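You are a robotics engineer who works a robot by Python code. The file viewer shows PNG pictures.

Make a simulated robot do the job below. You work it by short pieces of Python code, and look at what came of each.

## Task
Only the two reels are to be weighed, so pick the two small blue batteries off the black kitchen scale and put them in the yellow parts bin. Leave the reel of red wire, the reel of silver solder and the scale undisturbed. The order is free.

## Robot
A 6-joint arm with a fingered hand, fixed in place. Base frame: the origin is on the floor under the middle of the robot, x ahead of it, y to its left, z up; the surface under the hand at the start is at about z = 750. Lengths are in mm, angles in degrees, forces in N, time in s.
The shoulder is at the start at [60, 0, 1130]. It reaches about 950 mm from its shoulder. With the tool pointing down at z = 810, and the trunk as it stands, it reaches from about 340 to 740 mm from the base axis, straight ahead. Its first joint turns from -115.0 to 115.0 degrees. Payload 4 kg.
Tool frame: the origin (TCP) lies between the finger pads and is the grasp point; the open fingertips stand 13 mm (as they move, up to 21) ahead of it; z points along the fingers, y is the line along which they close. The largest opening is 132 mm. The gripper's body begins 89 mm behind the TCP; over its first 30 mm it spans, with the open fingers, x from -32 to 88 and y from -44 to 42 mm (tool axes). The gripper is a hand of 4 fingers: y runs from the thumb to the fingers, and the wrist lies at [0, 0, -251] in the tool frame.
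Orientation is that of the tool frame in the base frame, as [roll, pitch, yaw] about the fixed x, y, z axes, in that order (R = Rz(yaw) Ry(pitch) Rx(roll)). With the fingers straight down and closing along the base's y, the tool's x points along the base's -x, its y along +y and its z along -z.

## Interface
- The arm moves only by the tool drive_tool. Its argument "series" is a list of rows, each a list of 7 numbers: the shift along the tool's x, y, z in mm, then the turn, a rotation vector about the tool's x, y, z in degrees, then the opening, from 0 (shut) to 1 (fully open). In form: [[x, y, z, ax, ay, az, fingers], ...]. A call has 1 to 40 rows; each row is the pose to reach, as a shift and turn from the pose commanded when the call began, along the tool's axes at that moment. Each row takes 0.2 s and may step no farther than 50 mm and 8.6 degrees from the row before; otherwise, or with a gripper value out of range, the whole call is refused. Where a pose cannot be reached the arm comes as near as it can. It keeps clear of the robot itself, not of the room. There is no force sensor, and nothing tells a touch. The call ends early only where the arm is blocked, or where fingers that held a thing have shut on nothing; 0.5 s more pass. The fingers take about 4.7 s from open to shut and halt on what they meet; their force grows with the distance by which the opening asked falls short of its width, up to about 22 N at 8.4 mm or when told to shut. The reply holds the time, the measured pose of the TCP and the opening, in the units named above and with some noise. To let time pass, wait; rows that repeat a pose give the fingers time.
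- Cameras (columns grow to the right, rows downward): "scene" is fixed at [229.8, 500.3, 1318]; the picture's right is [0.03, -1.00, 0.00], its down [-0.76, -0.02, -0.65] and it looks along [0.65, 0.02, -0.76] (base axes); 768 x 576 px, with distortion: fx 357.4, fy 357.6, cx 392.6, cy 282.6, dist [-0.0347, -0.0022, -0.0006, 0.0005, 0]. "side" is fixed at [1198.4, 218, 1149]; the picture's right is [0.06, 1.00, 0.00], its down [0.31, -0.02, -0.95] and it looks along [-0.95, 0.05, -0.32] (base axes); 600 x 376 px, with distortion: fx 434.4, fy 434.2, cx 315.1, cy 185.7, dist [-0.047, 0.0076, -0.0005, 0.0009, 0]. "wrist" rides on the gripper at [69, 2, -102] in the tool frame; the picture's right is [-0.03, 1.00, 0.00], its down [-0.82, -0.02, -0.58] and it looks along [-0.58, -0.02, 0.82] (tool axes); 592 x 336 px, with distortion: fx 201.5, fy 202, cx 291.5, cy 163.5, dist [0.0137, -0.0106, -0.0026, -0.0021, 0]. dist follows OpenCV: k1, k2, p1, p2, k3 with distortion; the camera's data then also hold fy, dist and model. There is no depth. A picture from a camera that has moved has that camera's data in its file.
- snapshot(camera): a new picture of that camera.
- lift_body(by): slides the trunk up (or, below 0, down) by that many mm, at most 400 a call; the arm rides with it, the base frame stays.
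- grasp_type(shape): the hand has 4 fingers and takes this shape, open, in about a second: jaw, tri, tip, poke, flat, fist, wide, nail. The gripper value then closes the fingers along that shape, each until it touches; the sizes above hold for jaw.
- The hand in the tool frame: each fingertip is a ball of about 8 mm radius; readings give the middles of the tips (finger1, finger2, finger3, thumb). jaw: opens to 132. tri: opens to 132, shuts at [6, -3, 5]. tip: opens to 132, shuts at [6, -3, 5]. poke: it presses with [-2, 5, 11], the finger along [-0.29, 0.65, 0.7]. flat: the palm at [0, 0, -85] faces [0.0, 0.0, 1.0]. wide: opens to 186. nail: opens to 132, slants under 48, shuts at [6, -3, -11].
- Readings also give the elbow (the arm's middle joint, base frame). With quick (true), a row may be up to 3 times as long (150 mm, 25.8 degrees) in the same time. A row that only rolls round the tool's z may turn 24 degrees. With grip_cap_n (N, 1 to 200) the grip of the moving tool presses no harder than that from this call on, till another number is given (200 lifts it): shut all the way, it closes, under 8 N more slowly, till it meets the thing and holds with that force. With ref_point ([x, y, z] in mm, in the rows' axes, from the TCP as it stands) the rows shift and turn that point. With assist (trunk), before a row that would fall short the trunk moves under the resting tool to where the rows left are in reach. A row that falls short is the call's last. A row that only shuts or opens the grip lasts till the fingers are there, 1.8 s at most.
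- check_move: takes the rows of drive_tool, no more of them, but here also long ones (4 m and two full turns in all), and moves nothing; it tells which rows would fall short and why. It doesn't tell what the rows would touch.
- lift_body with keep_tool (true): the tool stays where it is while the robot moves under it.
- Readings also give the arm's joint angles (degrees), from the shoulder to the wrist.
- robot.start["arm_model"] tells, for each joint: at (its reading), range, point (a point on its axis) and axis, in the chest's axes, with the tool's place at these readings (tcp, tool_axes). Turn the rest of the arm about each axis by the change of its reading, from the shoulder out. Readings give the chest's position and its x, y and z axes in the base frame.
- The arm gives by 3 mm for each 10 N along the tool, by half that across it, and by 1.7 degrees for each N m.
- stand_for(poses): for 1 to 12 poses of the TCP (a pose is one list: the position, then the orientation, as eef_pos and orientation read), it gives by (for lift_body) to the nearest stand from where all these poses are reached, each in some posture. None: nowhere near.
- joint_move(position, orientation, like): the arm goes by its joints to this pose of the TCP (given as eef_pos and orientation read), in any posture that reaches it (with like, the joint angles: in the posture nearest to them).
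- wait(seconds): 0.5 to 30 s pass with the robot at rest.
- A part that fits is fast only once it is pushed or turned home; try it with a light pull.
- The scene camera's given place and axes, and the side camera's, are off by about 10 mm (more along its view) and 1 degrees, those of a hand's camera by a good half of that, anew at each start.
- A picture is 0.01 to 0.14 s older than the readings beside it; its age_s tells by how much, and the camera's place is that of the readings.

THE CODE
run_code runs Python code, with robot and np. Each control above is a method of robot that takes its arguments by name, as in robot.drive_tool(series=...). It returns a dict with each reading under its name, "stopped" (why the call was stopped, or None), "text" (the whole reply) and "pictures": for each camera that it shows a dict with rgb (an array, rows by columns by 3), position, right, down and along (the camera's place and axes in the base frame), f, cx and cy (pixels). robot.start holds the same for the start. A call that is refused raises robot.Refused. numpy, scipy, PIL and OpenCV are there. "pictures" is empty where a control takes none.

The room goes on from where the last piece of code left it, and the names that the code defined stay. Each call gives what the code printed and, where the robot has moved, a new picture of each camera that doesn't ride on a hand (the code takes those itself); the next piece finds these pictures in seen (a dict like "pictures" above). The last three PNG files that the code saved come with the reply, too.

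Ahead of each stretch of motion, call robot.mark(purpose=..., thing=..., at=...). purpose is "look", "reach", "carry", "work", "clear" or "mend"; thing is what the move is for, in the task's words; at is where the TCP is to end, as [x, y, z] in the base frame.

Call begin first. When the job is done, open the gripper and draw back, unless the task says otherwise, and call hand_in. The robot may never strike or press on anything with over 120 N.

Request:
begin()

```text
The code runs in /workdir/runs/start0.
time_s: 0.0
eef_pos: [490.4, 264.5, 1077.8]
orientation: [-180.0, 0.0, -179.9]
width: 132.2
shape: jaw
fingertips: [[17.5, 74.0, 5.9], [-17.7, 74.2, 5.0], [-17.6, -73.7, 5.2], [18.9, -74.1, 4.6]]
joint angles: [-31.7, 30.1, 0.0, 90.2, 0.0, 59.8, -58.3]
elbow: [254.1, 117.1, 1445.1]
trunk travel left (down, up): [-837.0, 153.0]
chest position: [-0.7, -0.2, 1130.9]
chest axes: [[1.0, 0.0004, 0.0], [-0.0004, 1.0, 0.0], [0.0, 0.0, 1.0]]
at 0 s; pictures: scene, side
```

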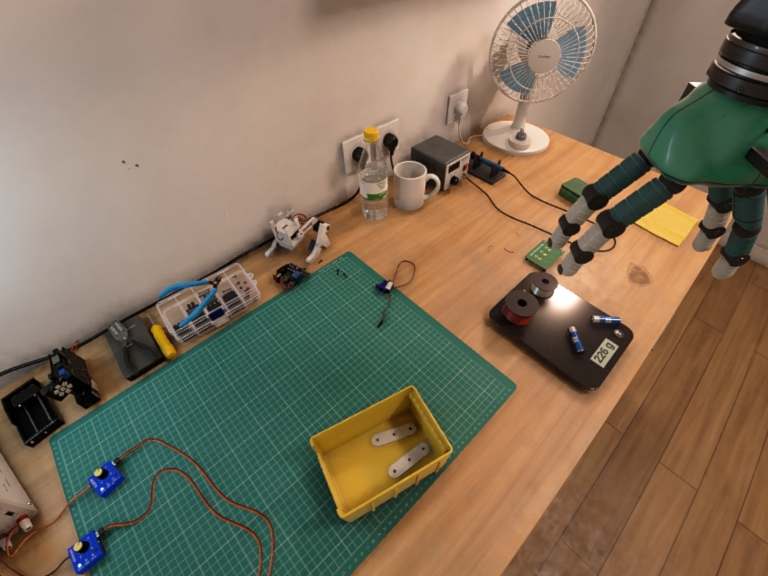

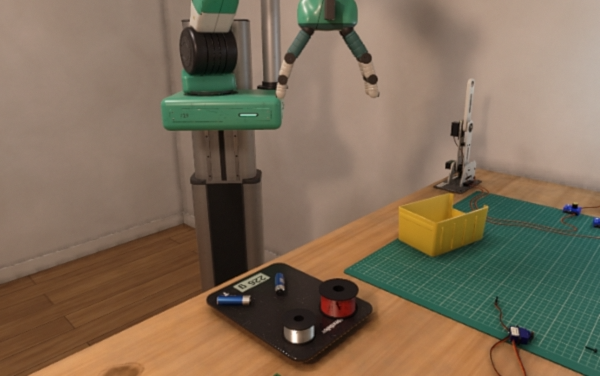

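```python
import numpy as np, cv2
from PIL import Image
print(robot.start.keys())
print(robot.start['arm_model'])
P={}
for c in ['scene','side','wrist']:
    r=robot.snapshot(camera=c)
    p=r['pictures'][c]; P[c]=p
    print(c,{k:v for k,v in p.items() if k!='rgb'})
def crop(p,box,s,name):
    im=Image.fromarray(p['rgb']).crop(box); im=im.resize((im.width*s,im.height*s),Image.BICUBIC); im.save(name)
crop(P['scene'],(470,250,650,400),6,'a.png')
crop(P['side'],(195,250,385,370),6,'b.png')
crop(P['wrist'],(0,0,592,336),2,'c.png')
```

```text
dict_keys(['stopped', 'text', 'time_s', 'eef_pos', 'orientation', 'width', 'shape', 'fingertips', 'joint angles', 'elbow', 'trunk travel left (down, up)', 'chest position', 'chest axes', 'pictures', 'arm_model'])
{'at': [-31.69, 30.06, 0.0, 90.17, -0.01, 59.77, -58.33], 'range': [[-112.0, 112.0], [-18.0, 155.0], [0.0, 0.0], [2.0, 147.0], [-164.0, 164.0], [-115.0, 115.0], [-172.0, 172.0]], 'point': [[60.0, 0.0, -100.0], [60.0, 0.0, 0.0], [109.9, 30.8, 101.2], [253.6, 119.5, 318.7], [340.2, 173.0, 302.6], [490.3, 265.6, 199.8], [490.3, 265.6, 129.8]], 'axis': [[0.0, 0.0, -1.0], [-0.5253, 0.8509, 0.0], [0.0, 0.0, 0.0], [-0.5253, 0.8509, 0.0], [0.7352, 0.4539, -0.5035], [-0.5254, 0.8509, -0.0001], [0.0, -0.0001, -1.0]], 'slides': [False, False, False, False, False, False, False], 'tcp': [490.3, 265.6, -51.5], 'tool_axes': [[-1.0, -0.0005, 0.0], [-0.0005, 1.0, -0.0001], [0.0, -0.0001, -1.0]]}
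scene {'position': array([ 229.8,  500.3, 1318. ]), 'right': array([ 0.0285, -0.9996,  0.    ]), 'down': array([-0.7605, -0.0217, -0.6489]), 'along': array([ 0.6487,  0.0185, -0.7609]), 'f': 357.4, 'cx': 392.6, 'cy': 282.6, 'fy': 357.6, 'dist': array([-0.0347, -0.0022, -0.0006,  0.0005,  0.    ]), 'model': 'radial', 'age_s': 0.076}
side {'position': array([1198.4,  218. , 1149. ]), 'right': array([0.0563, 0.9984, 0.    ]), 'down': array([ 0.3148, -0.0178, -0.949 ]), 'along': array([-0.9475,  0.0535, -0.3153]), 'f': 434.4, 'cx': 315.1, 'cy': 185.7, 'fy': 434.2, 'dist': array([-0.047 ,  0.0076, -0.0005,  0.0009,  0.    ]), 'model': 'radial', 'age_s': 0.121}
wrist {'position': array([ 421.6,  267.9, 1182.1]), 'right': array([2.550e-02, 9.997e-01, 4.000e-04]), 'down': array([ 0.8163, -0.021 ,  0.5772]), 'along': array([ 0.577 , -0.0144, -0.8166]), 'f': 201.5, 'cx': 291.5, 'cy': 163.5, 'fy': 202.0, 'dist': array([ 0.0137, -0.0106, -0.0026, -0.0021,  0.    ]), 'model': 'radial', 'age_s': 0.021}
at 0 s; pictures: a.png, b.png, c.png
```

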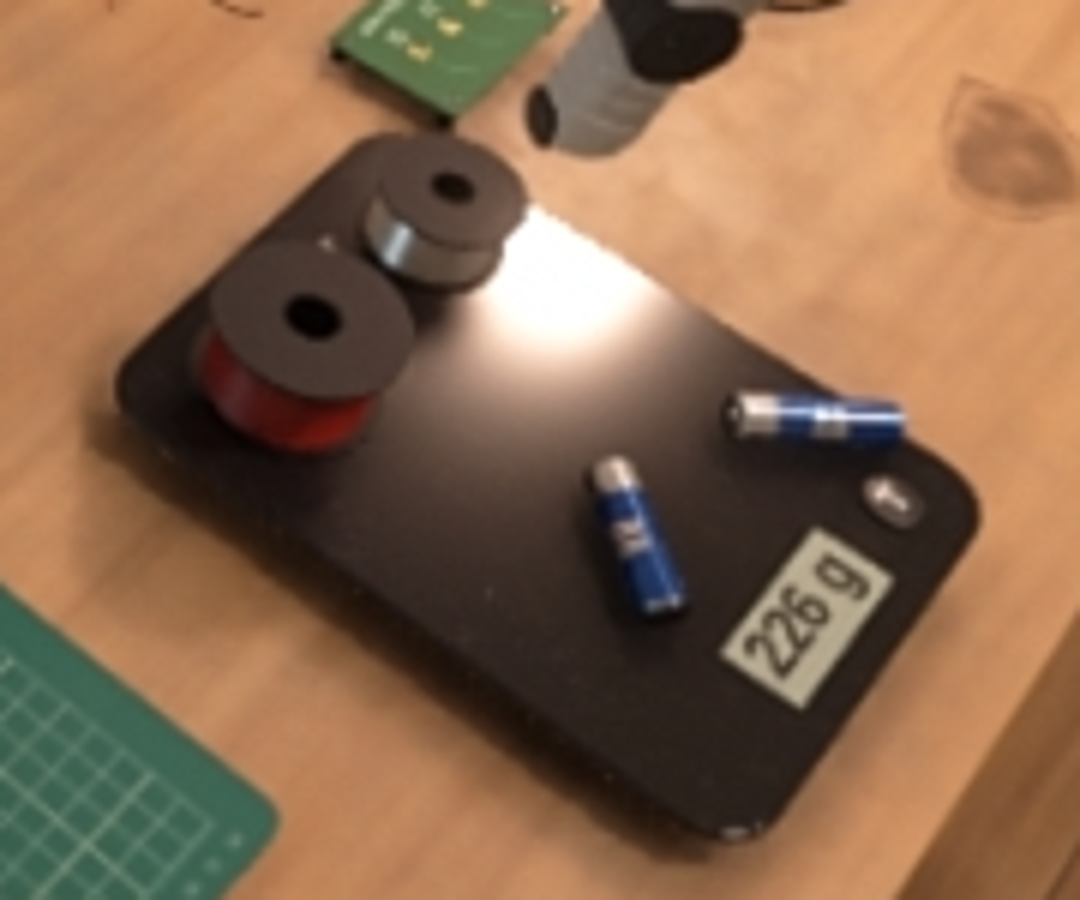

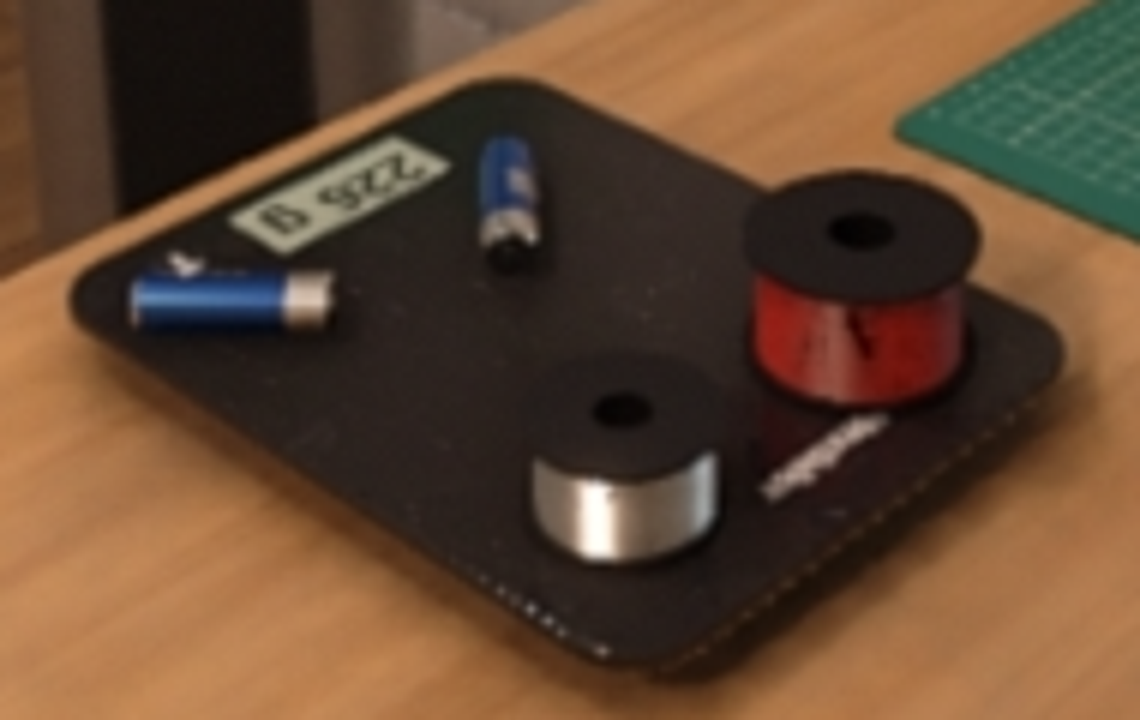

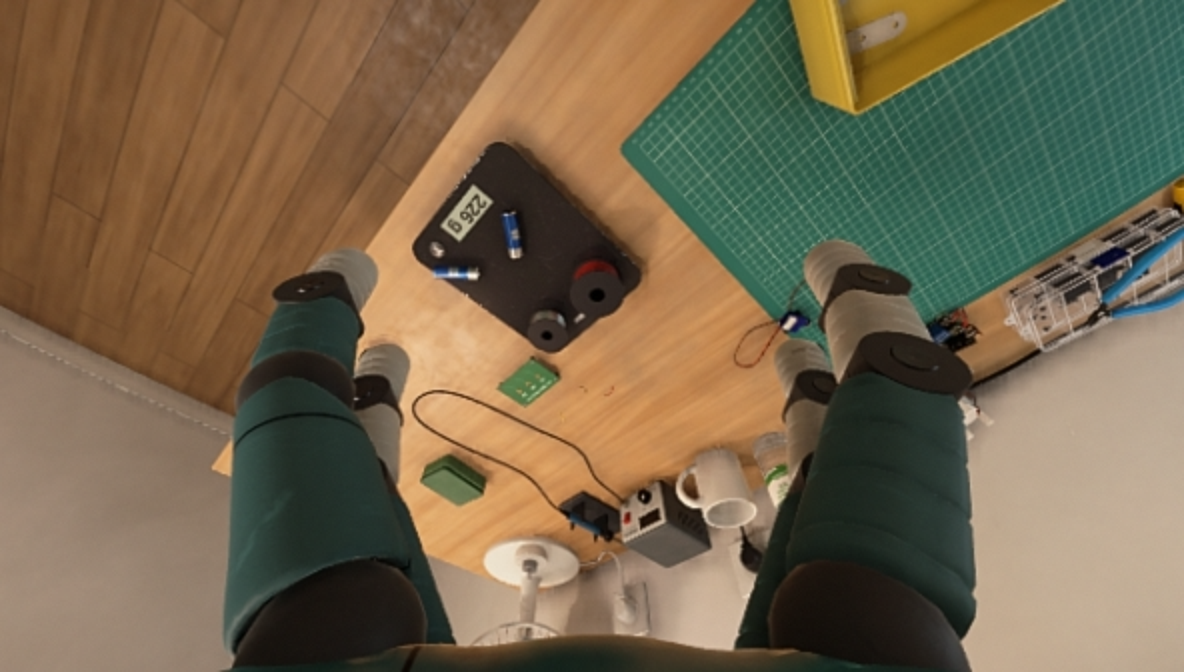

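```python
crop(P['wrist'],(195,55,335,185),8,'a.png')
crop(P['scene'],(295,370,465,535),6,'b.png')
crop(P['side'],(335,180,505,290),6,'c.png')
```

```text
at 0 s; pictures: a.png, b.png, c.png
```

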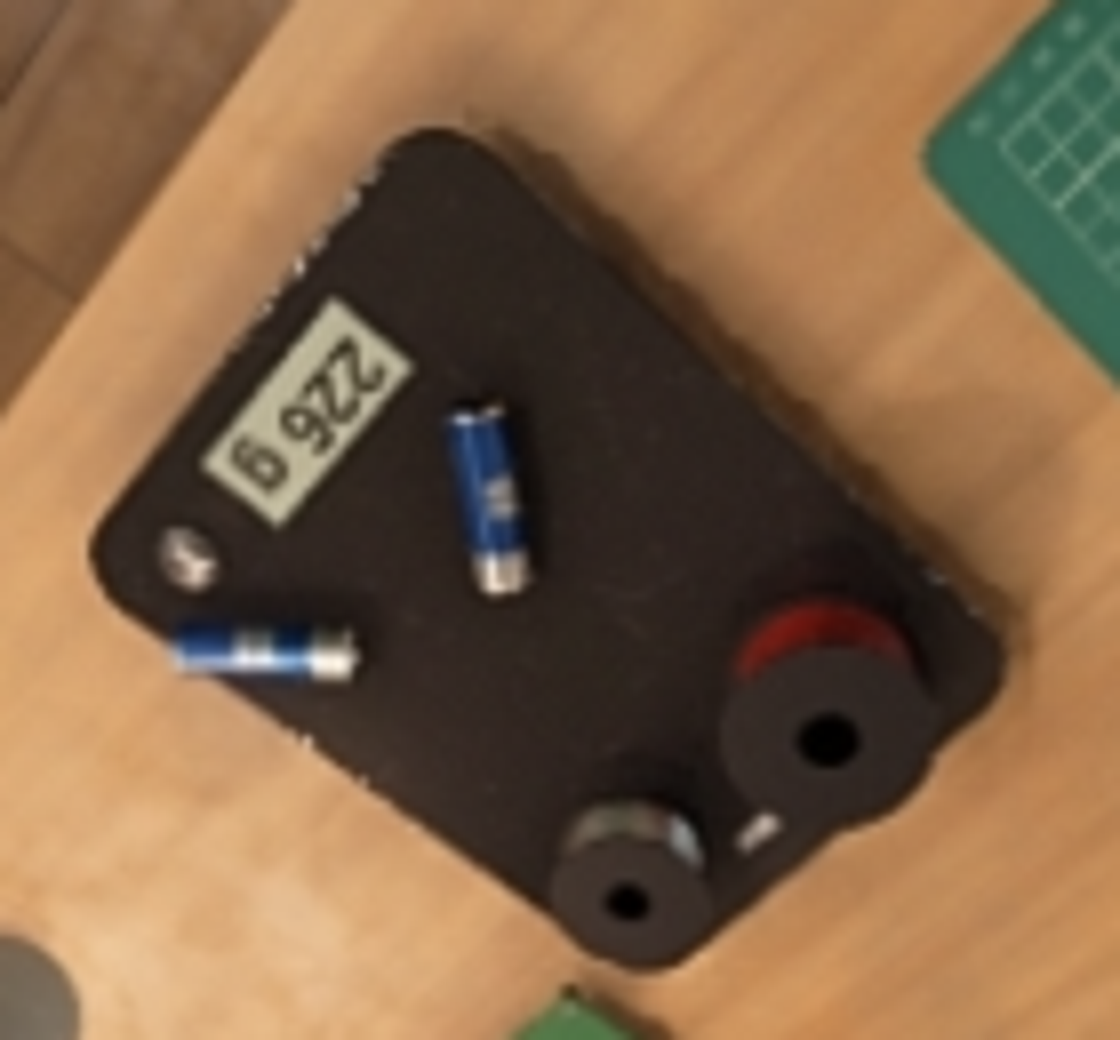

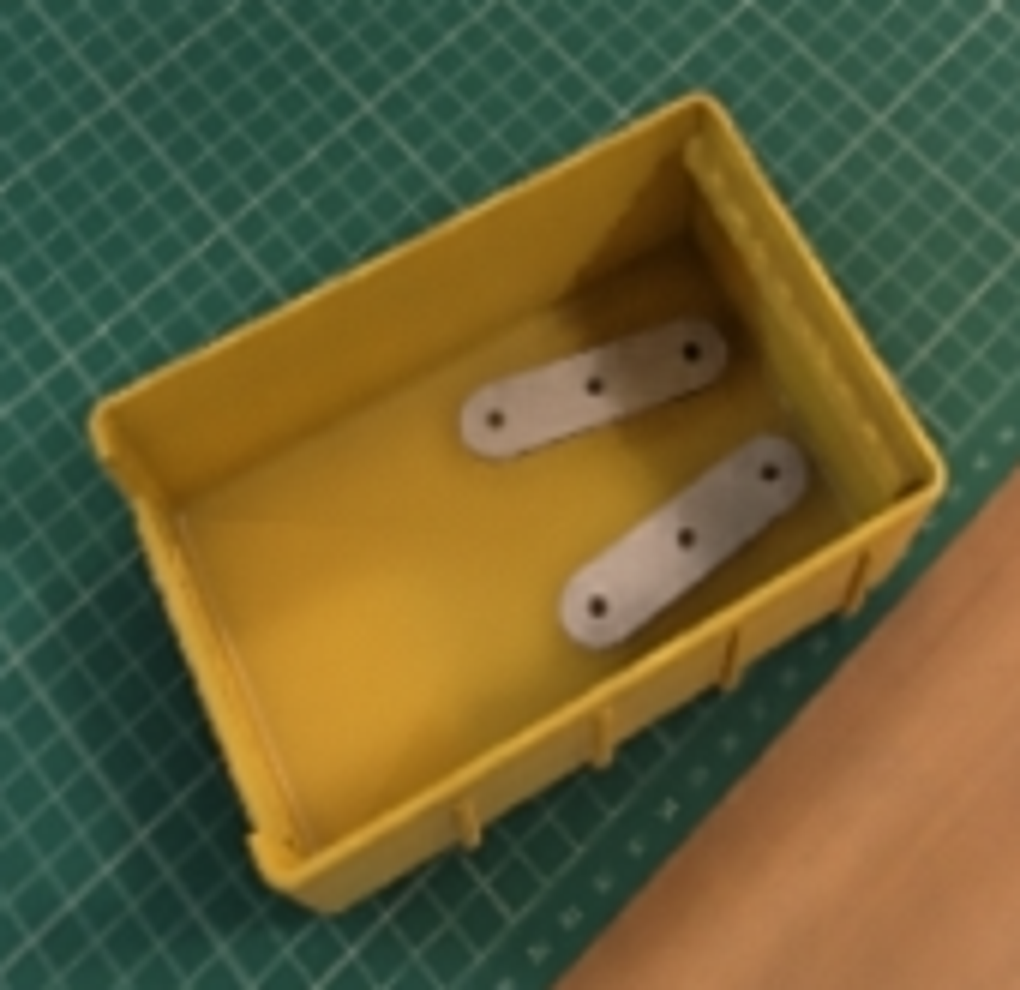

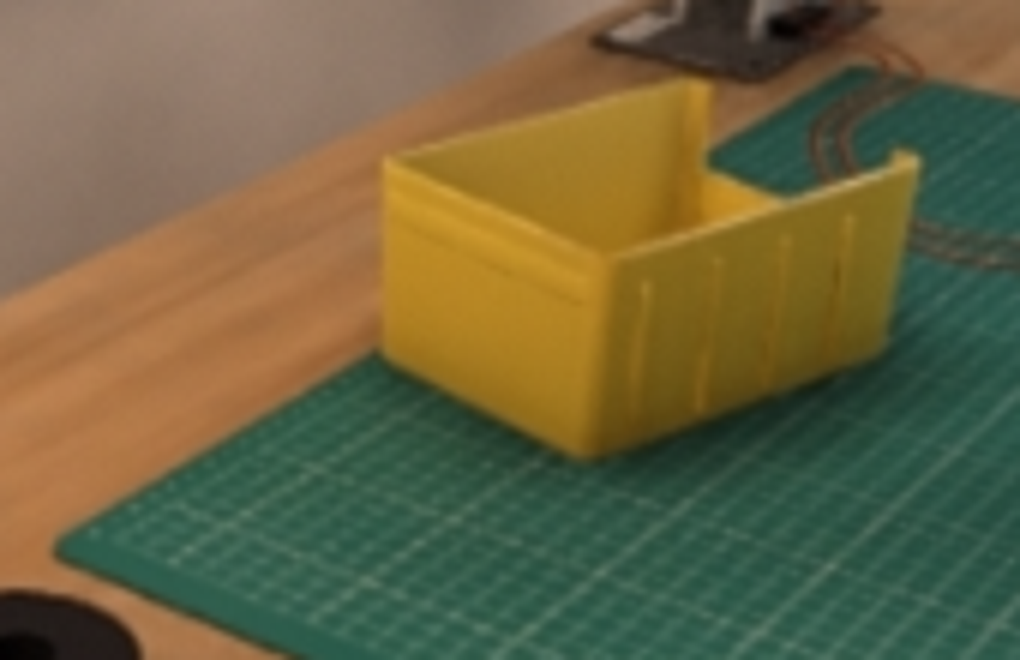

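```python
from scipy.optimize import least_squares
from scipy.spatial.transform import Rotation as Rot
def camRt(p,d=None):
    R=np.array([p['right'],p['down'],p['along']],float); t=np.array(p['position'],float)
    U,_,Vt=np.linalg.svd(R); R=U@Vt
    if d is not None:
        t=t+R.T@d[:3]; R=Rot.from_rotvec(np.radians(d[3:6])).as_matrix()@R
    return R,t
def K(p): return np.array([[p['f'],0,p['cx']],[0,p['fy'],p['cy']],[0,0,1.]])
def proj(p,X,d=None):
    R,t=camRt(p,d); X=np.atleast_2d(np.array(X,float))
    return cv2.projectPoints((X-t)@R.T,np.zeros(3),np.zeros(3),K(p),np.array(p['dist'],float))[0].reshape(-1,2)
def ray(p,uv,d=None):
    R,t=camRt(p,d)
    n=cv2.undistortPoints(np.array([[uv]],float),K(p),np.array(p['dist'],float)).ravel()
    v=R.T@np.array([n[0],n[1],1]); return t,v/np.linalg.norm(v)
def onz(p,uv,z,d=None):
    t,v=ray(p,uv,d); return t+v*(z-t[2])/v[2]
def tri(rs):
    A=np.zeros((3,3));b=np.zeros(3)
    for t,v in rs:
        M=np.eye(3)-np.outer(v,v);A+=M;b+=M@t
    return np.linalg.solve(A,b)
def cc(x0,y0,s): return lambda X,Y:(x0+X/s-.5,y0+Y/s-.5)
s1=cc(470,250,6); d1=cc(195,250,6); w1=cc(195,55,8); s2=cc(295,370,6); d2=cc(335,180,6); w0=cc(0,0,2)
F={
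'red':{'scene':s1(314,316),'side':d1(860,229),'wrist':w1(828,740)},
'sil':{'scene':s1(452,187),'side':d1(622,410),'wrist':w1(626,903)},
'gU':{'scene':s1(818,529),'side':d1(276,254),'wrist':w1(277,527)},
'gL':{'scene':s1(893,575),'side':d1(229,218),'wrist':w1(202,462)},
'2L':{'scene':s1(803,708),'side':d1(398,138),'wrist':w1(333,298)},
'2U':{'scene':s1(722,655),'side':d1(451,165),'wrist':w1(414,367)},
'mat':{'scene':s1(276,825),'side':d1(895,130),'wrist':w1(923,160)},
'T':{'scene':s1(892,502),'side':d1(185,265),'wrist':w1(187,558)},
'Ac':{'scene':s1(637,537),'side':d1(508,205),'wrist':w1(490,497)},
'Bc':{'scene':s1(818,419),'side':d1(232,300),'wrist':w1(264,651)},
'bin1':{'scene':s2(703,100),'side':d2(605,262),'wrist':w0(857,110)},
'bin2':{'scene':s2(940,480),'side':d2(390,160)},
'bin3':{'scene':s2(282,882),'side':d2(700,80)},
'bin4':{'scene':s2(98,415),'side':d2(915,157)},
}
X0={k:tri([ray(P[c],uv) for c,uv in o.items()]) for k,o in F.items()}
for k in F: print(k,X0[k].round(1),[ (proj(P[c],X0[k])[0]-uv).round(1) for c,uv in F[k].items()])
def BA(F,P,extra=None):
    names=list(F); cams=['scene','side','wrist']
    X0={k:tri([ray(P[c],uv) for c,uv in o.items()]) for k,o in F.items()}
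    sig={'scene':[6,6,10,.6,.6,.6],'side':[6,6,10,.6,.6,.6],'wrist':[3.5,3.5,5,.35,.35,.35]}
    def un(x): return {c:x[6*i:6*i+6] for i,c in enumerate(cams)},{k:x[18+3*i:21+3*i] for i,k in enumerate(names)}
    def res(x):
        D,X=un(x); r=[]
        for c in cams: r+=list(D[c]/sig[c])
        for k in names:
            for c,uv in F[k].items():
                r+=list((proj(P[c],X[k],D['wrist' if c[0]=='w' else c])[0]-uv)/0.4)
        zs=[X[k][2] for k in ['gU','gL','2L','2U']]; r+=list((np.array(zs)-np.mean(zs))/0.2)
        if extra: r+=extra(D,X)
        return np.array(r)
    s=least_squares(res,np.concatenate([np.zeros(18)]+[X0[k] for k in names]),loss='soft_l1',f_scale=2)
    D,X=un(s.x); C=np.linalg.inv(s.jac.T@s.jac); SD,SX=un(np.sqrt(np.diag(C)))
    print('cost',s.cost)
    for c in cams: print(c,D[c].round(2),SD[c].round(2))
    for k in names: print(k,X[k].round(1),SX[k].round(1))
    return D,X
D,X=BA(F,P,lambda D,X:list((np.array([X['bin%d'%i][2] for i in (1,2,3,4)])-np.mean([X['bin%d'%i][2] for i in (1,2,3,4)]))/0.7))
```

```text
red [638.4 278.3 802.5] [array([-1.9, -4. ]), array([-3.4, -0. ]), array([ 0.8, -3.2])]
sil [697.6 218.4 794.7] [array([-1.6, -3.3]), array([-3.5, -0.5]), array([ 0.7, -2.7])]
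gU [586.9 128.5 769.1] [array([-3.5, -4.2]), array([-2.4, -0.6]), array([-0.7, -3.9])]
gL [569.1 113.2 770.3] [array([-3.9, -3.6]), array([-2.8, -0.9]), array([-0.6, -3.5])]
2L [526.9 155.7 769.7] [array([-4.5, -4.7]), array([-3.3, -0.7]), array([-0.4, -4.5])]
2U [544.  172.6 769.7] [array([-3.9, -4.9]), array([-2.8, -0.4]), array([-0.5, -4.5])]
mat [500.7 304.  750.2] [array([-3. , -6.4]), array([-3.1,  0.7]), array([ 0.8, -5.7])]
T [594.4 104.4 771.9] [array([-3.6, -3.8]), array([-3.2, -1. ]), array([-0.2, -3.7])]
Ac [577.6 189.4 776.6] [array([-3.3, -4. ]), array([-3.1, -0.6]), array([-0. , -3.6])]
Bc [620.4 120.7 777.6] [array([-3.5, -3.6]), array([-3., -1.]), array([-0.4, -3.3])]
bin1 [463.3 481.9 823.4] [array([-2.2, -6.4]), array([-2. ,  1.3]), array([ 1.7, -6.1])]
bin2 [367.7 434.  825.5] [array([-4.8, -1.5]), array([-3.1, -0.4])]
bin3 [289.7 570.2 823.3] [array([-6.3, -2.9]), array([-3.7,  0.2])]
bin4 [376.8 618.7 823.9] [array([-3.5, -1.8]), array([-2.6,  0.5])]
cost 21.340093131357655
scene [-0.93 -3.38 16.68 -0.63 -0.35 -0.32] [4.43 4.31 6.4  0.38 0.33 0.29]
side [-2.15 -2.31 -5.65  0.34  0.45  0.23] [4.28 4.95 9.02 0.34 0.29 0.31]
wrist [ 0.31 -2.17 -1.85 -0.23  0.11  0.33] [3.   3.26 4.33 0.34 0.3  0.29]
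red [642.2 276.5 801.6] [4.5 3.4 5.5]
sil [702.3 216.5 793.3] [4.8 3.5 5.7]
gU [592.4 125.6 767. ] [4.5 4.2 6.1]
gL [574.8 110.  767.1] [4.4 4.3 6.1]
2L [532.2 152.8 767.1] [4.3 4.  6.1]
2U [549.1 169.9 767.1] [4.3 3.9 6.1]
mat [505.  301.7 749.7] [4.3 3.5 6.2]
T [600.2 101.3 769. ] [4.5 4.3 6.1]
Ac [582.7 186.9 774.6] [4.4 3.7 6. ]
Bc [626.1 117.6 774.9] [4.6 4.2 6. ]
bin1 [466.3 478.3 826.7] [4.2 3.9 5.5]
bin2 [381.1 429.2 827.1] [4.5 3.7 5.6]
bin3 [304.7 561.7 827. ] [5.1 4.7 5.7]
bin4 [390.3 610.3 827.7] [4.7 5.1 5.6]
at 0 s; pictures: none, as the robot has not moved
```

```python
def ortho(p,d,x0,x1,y0,y1,z,s=4):
    # up = +x, left = +y
    xs=np.arange(x1,x0,-1/s); ys=np.arange(y1,y0,-1/s)
    XX,YY=np.meshgrid(xs,ys,indexing='ij')
    R,t=camRt(p,d); Q=(np.stack([XX,YY,np.full_like(XX,z)],-1)-t)@R.T
    x=Q[...,0]/Q[...,2]; y=Q[...,1]/Q[...,2]; k1,k2,p1,p2,k3=p['dist']; r2=x*x+y*y; f=1+k1*r2+k2*r2**2+k3*r2**3
    u=p['f']*(x*f+2*p1*x*y+p2*(r2+2*x*x))+p['cx']; v=p['fy']*(y*f+p1*(r2+2*y*y)+2*p2*x*y)+p['cy']
    im=cv2.remap(p['rgb'],u.astype('f4'),v.astype('f4'),cv2.INTER_CUBIC).copy()
    g=im.copy()
    for gx in range(int(np.ceil(x0/20)*20),int(x1),20):
        r=int((x1-gx)*s); cv2.line(g,(0,r),(im.shape[1],r),(0,255,255),1); cv2.putText(im,str(gx),(2,r-2),0,.45,(255,255,255),1)
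    for gy in range(int(np.ceil(y0/20)*20),int(y1),20):
        c=int((y1-gy)*s); cv2.line(g,(c,0),(c,im.shape[0]),(0,255,255),1); cv2.putText(im,str(gy),(c+2,12),0,.45,(255,255,255),1)
    return cv2.addWeighted(im,.75,g,.25,0)
Image.fromarray(ortho(P['scene'],D['scene'],480,750,70,330,774.7)).save('a.png')
Image.fromarray(ortho(P['wrist'],D['wrist'],480,750,70,330,774.7)).save('b.png')
Image.fromarray(ortho(P['scene'],D['scene'],280,520,400,650,753)).save('c.png')
```

```text
at 0 s; pictures: a.png, b.png, c.png
```

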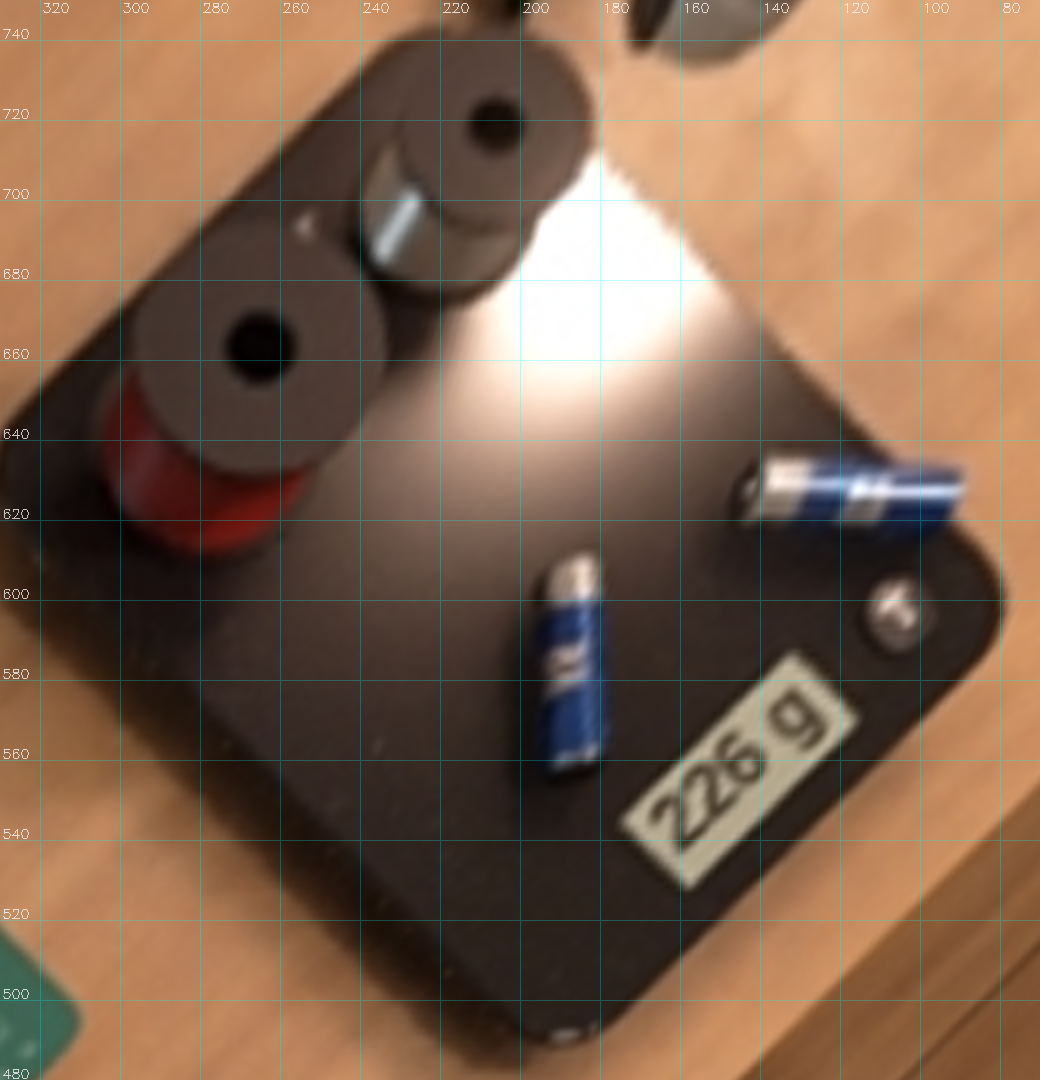

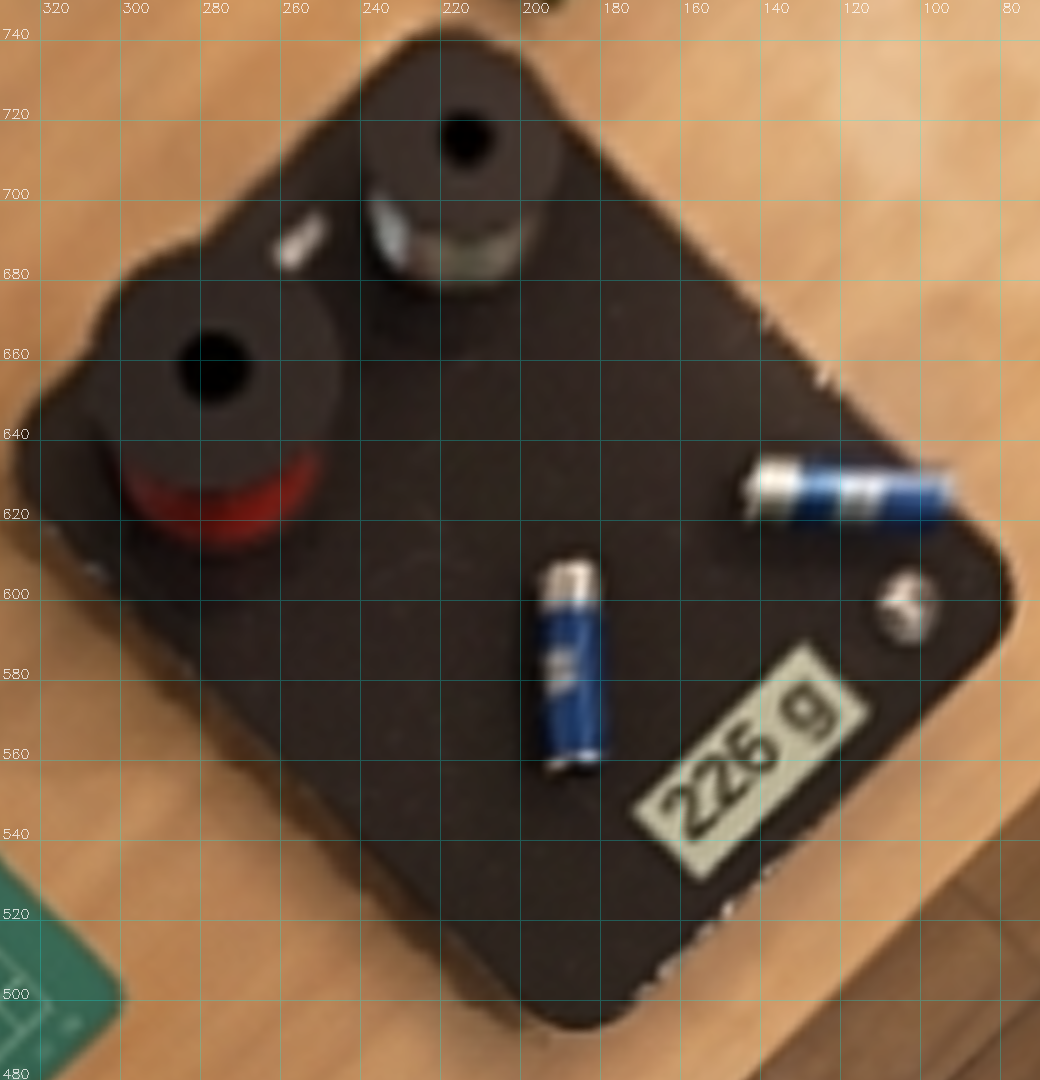

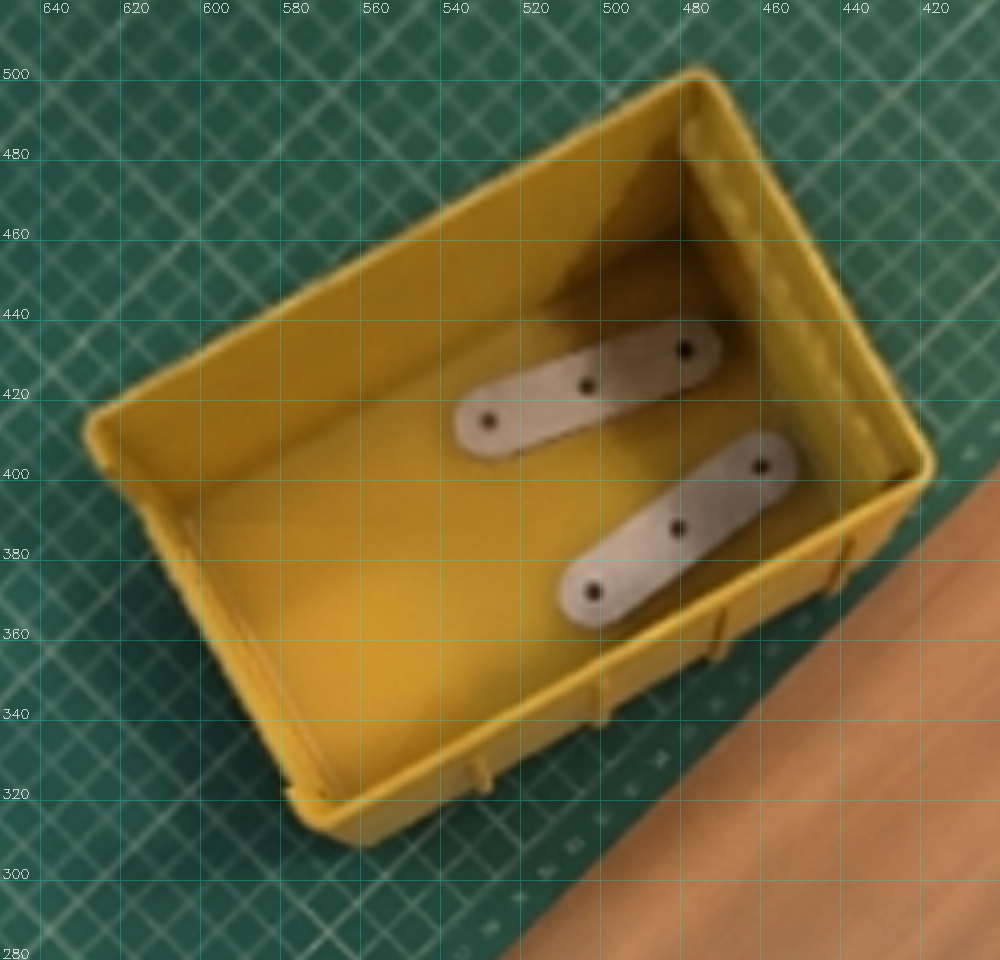

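```python
print(robot.stand_for(poses=[[584,187,765,180,0,180],[626,120,765,180,0,90],[626,120,765,180,0,-90],[380,530,765,180,0,-150],[380,530,900,180,0,-150]])['text'])
robot.mark(purpose='reach',thing='blue battery',at=[590,190,765])
r=robot.grasp_type(shape='nail'); print(r['text'])
for c,n,b,s in [('scene','a.png',(500,0,768,300),3),('side','b.png',(240,0,420,130),5),('wrist','c.png',(0,0,592,336),2)]:
    crop(robot.snapshot(camera=c)['pictures'][c],b,s,n)
```

```text
by: -100.0
time_s: 0.9
eef_pos: [490.6, 264.3, 1077.8]
orientation: [-180.0, 0.0, 180.0]
width: 132.2
shape: nail
fingertips: [[17.5, 74.0, 5.9], [-17.7, 74.2, 5.0], [-17.6, -73.7, 5.2], [18.9, -74.1, 4.6]]
joint angles: [-31.7, 30.1, 0.0, 90.2, 0.0, 59.8, -58.3]
elbow: [254.1, 117.1, 1445.1]
trunk travel left (down, up): [-837.0, 153.0]
chest position: [-0.7, -0.2, 1130.9]
chest axes: [[1.0, 0.0, 0.0], [0.0, 1.0, 0.0], [0.0, 0.0, 1.0]]
at 1 s; pictures: scene, side, a.png, b.png, c.png
```

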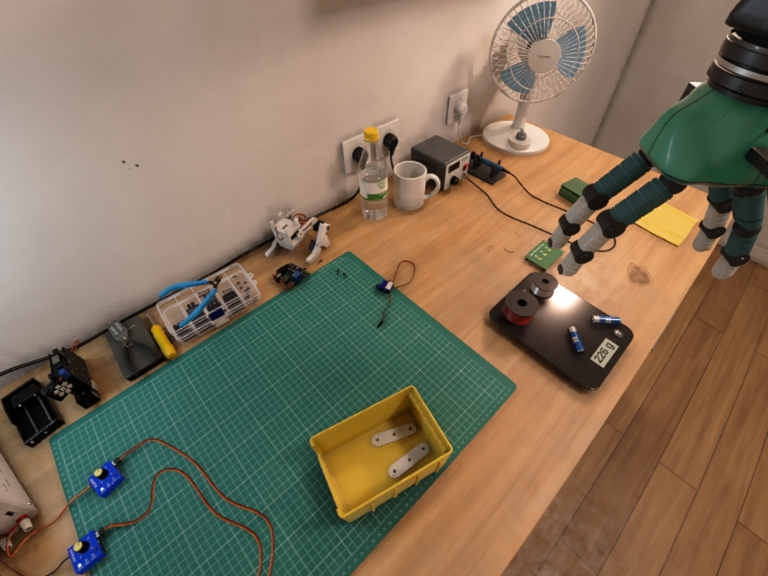

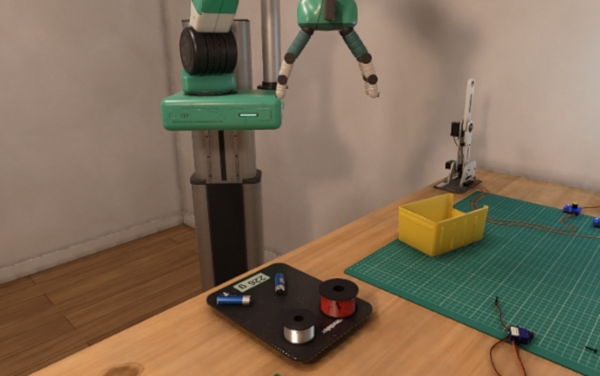

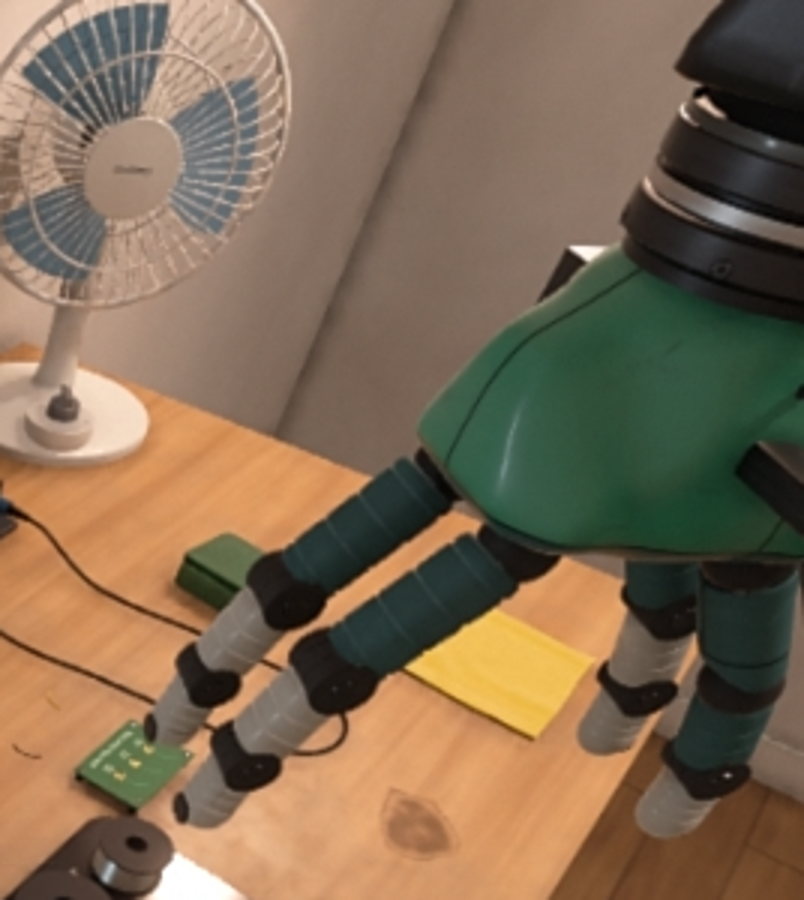

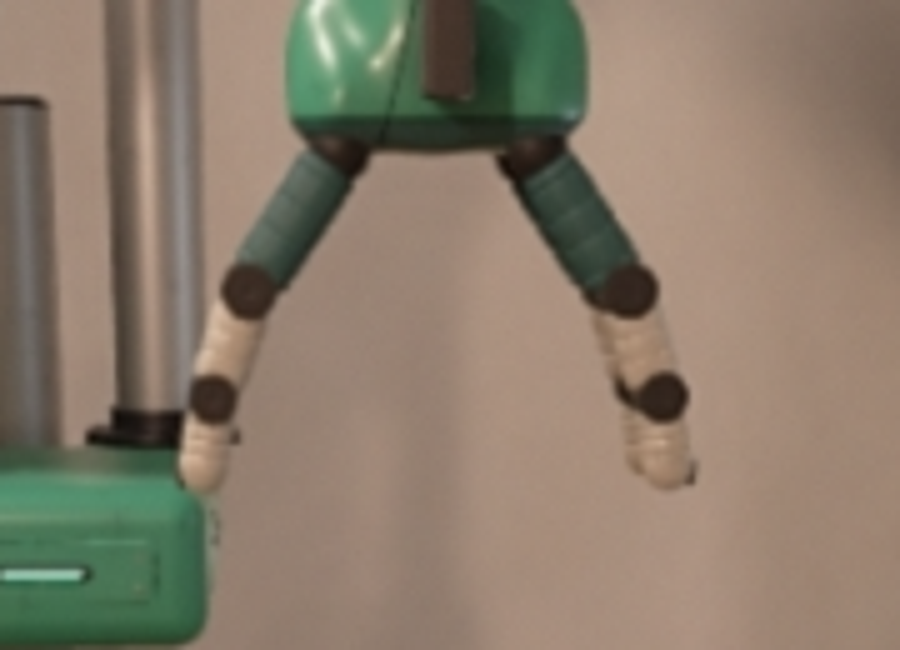

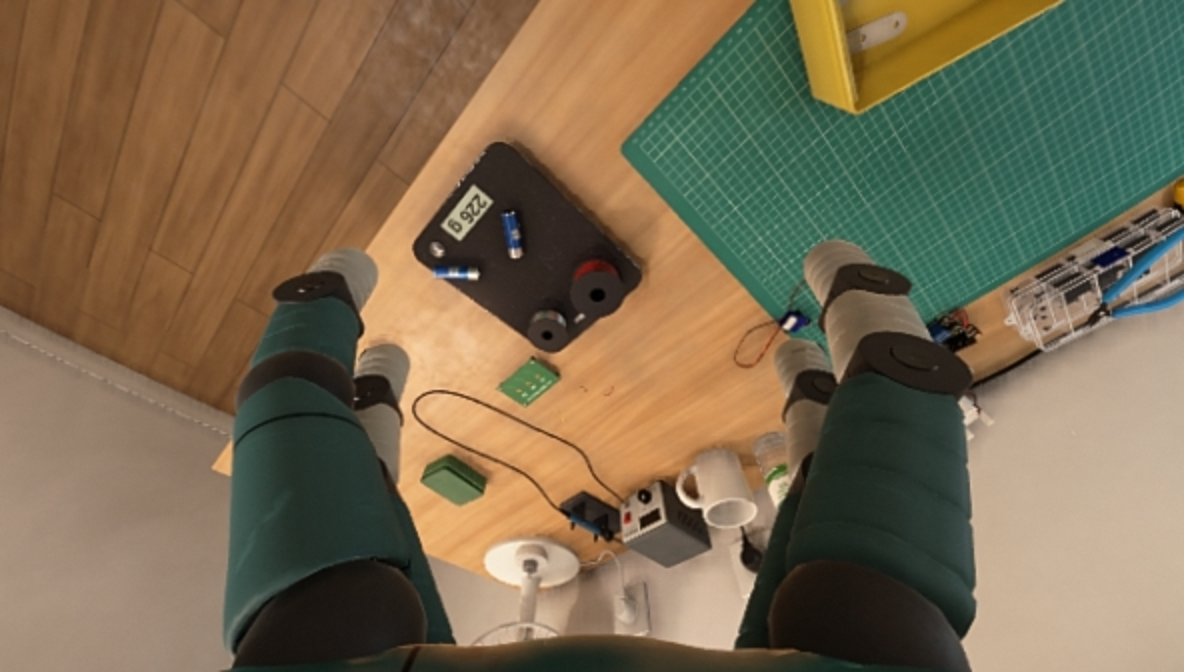

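```python
for ps in [[584,187,765,180,0,180],[626,120,765,180,0,90],[626,120,765,180,0,-90],[380,530,765,180,0,-150],[380,530,900,180,0,-150],[380,530,750,180,0,-150],[370,545,750,180,0,-150]]:
    print(ps,robot.stand_for(poses=[ps])['text'])
def Rm(o): return Rot.from_euler('xyz',o,degrees=True).as_matrix()
cmd={'p':np.array([490.4,264.5,1077.8]),'R':Rm([180,0,180]),'g':1.0}
def row(p,R,g):
    return [*map(float,cmd['R'].T@(np.array(p)-cmd['p'])),*map(float,Rot.from_matrix(cmd['R'].T@R).as_rotvec(degrees=True)),float(g)]
for ps in [[584,187,765,180,0,180],[626,120,765,180,0,90],[626,120,765,180,0,-90],[380,530,765,180,0,-150]]:
    print(robot.check_move(series=[row(ps[:3],Rm(ps[3:]),1)])['text'])
```

```text
[584, 187, 765, 180, 0, 180] by: -100.0
[626, 120, 765, 180, 0, 90] by: -100.0
[626, 120, 765, 180, 0, -90] by: -100.0
[380, 530, 765, 180, 0, -150] by: -100.0
[380, 530, 900, 180, 0, -150] by: 0.0
[380, 530, 750, 180, 0, -150] by: -100.0
[370, 545, 750, 180, 0, -150] by: -100.0
every row is in reach
fingertips at the last pose, as now bent (base frame): [[566.0, 262.0, 761.0], [602.0, 262.0, 761.0], [602.0, 114.0, 761.0], [566.0, 114.0, 761.0]]
every row is in reach
fingertips at the last pose, as now bent (base frame): [[700.0, 139.0, 761.0], [700.0, 103.0, 761.0], [552.0, 103.0, 761.0], [552.0, 139.0, 761.0]]
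every row is in reach
fingertips at the last pose, as now bent (base frame): [[552.0, 103.0, 761.0], [552.0, 139.0, 761.0], [700.0, 139.0, 761.0], [700.0, 103.0, 761.0]]
every row is in reach
fingertips at the last pose, as now bent (base frame): [[327.0, 586.0, 761.0], [358.0, 604.0, 761.0], [432.0, 476.0, 761.0], [401.0, 458.0, 761.0]]
at 1 s; pictures: scene, side
```

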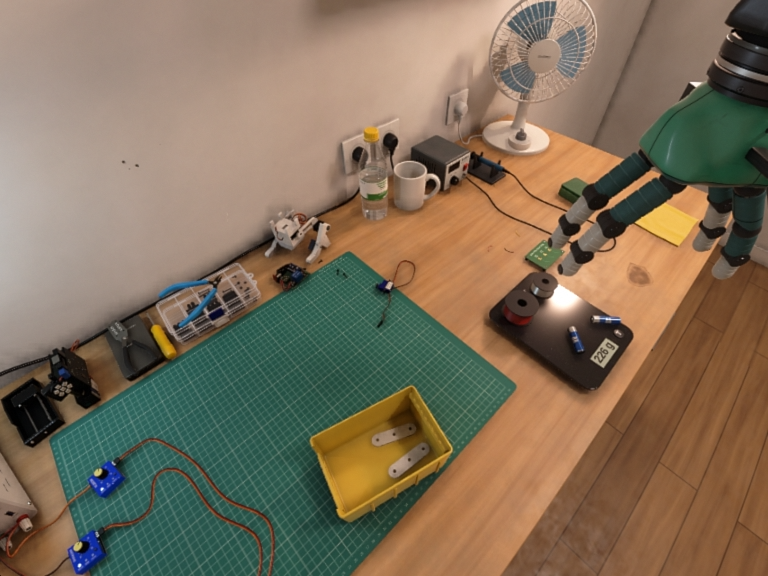

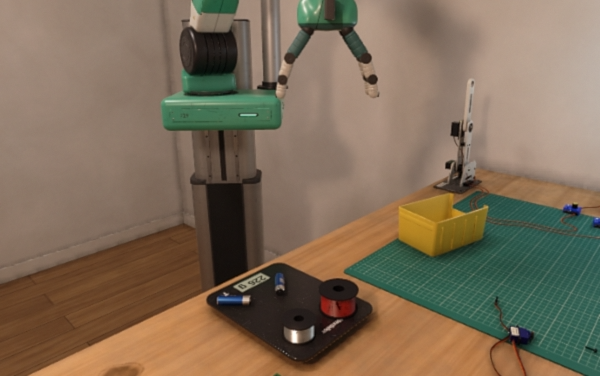

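```python
from scipy.spatial.transform import Slerp
from scipy.interpolate import PchipInterpolator
def ease(n):
    t=np.arange(1,n+1)/n; return t*t*(3-2*t)
def send(ps,Rs,gs,**kw):
    rows=[row(p,R,g) for p,R,g in zip(ps,Rs,gs)]
    r=robot.drive_tool(series=rows,**kw)
    cmd.update(p=np.array(ps[-1],float),R=Rs[-1],g=gs[-1])
    print(r['text'],'\nstopped:',r['stopped']); return r
def bez(ctrl,s):
    c=np.array(ctrl,float); t=np.linspace(0,1,400)[:,None,None]; q=np.repeat(c[None],400,0)
    while q.shape[1]>1: q=q[:,:-1]*(1-t)+q[:,1:]*t
    q=q[:,0]; L=np.r_[0,np.cumsum(np.linalg.norm(np.diff(q,axis=0),axis=1))]
    return np.stack([np.interp(s*L[-1],L,q[:,i]) for i in range(3)],1)
def slerp(R0,R1,s): return list(Slerp([0,1],Rot.from_matrix([R0,R1]))(np.clip(s,0,1)).as_matrix())
n=19
ps=bez([cmd['p'],[584,187,960],[584,187,840]],ease(n))
gs=list(np.linspace(1,0.21,n+1)[1:])
robot.mark(purpose='reach',thing='blue battery',at=[584,187,840])
r=send(ps,[cmd['R']]*n,gs)
Q={c:robot.snapshot(camera=c)['pictures'][c] for c in ['scene','side','wrist']}
crop(Q['scene'],(470,150,720,400),4,'a.png'); crop(Q['side'],(190,130,390,370),4,'b.png'); crop(Q['wrist'],(0,0,592,336),2,'c.png')
```

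```text
time_s: 5.2
eef_pos: [584.1, 188.7, 840.1]
orientation: [-180.0, 0.0, 180.0]
width: 28.5
shape: nail
fingertips: [[17.7, 18.0, -12.9], [-18.0, 18.0, -13.1], [-18.2, -17.8, -12.6], [18.2, -21.8, -12.0]]
joint angles: [-19.8, 57.2, 0.0, 86.2, 0.0, 36.6, -70.2]
elbow: [387.3, 118.9, 1310.8]
joints allow a turn about the tool's z of: [240.0, -100.0]
trunk travel left (down, up): [-837.0, 153.0]
chest position: [-0.6, -0.2, 1130.9]
chest axes: [[1.0, 0.0, -0.0001], [0.0, 1.0, 0.0], [0.0001, 0.0, 1.0]] 
stopped: None
at 5 s; pictures: scene, side, a.png, b.png, c.png
```

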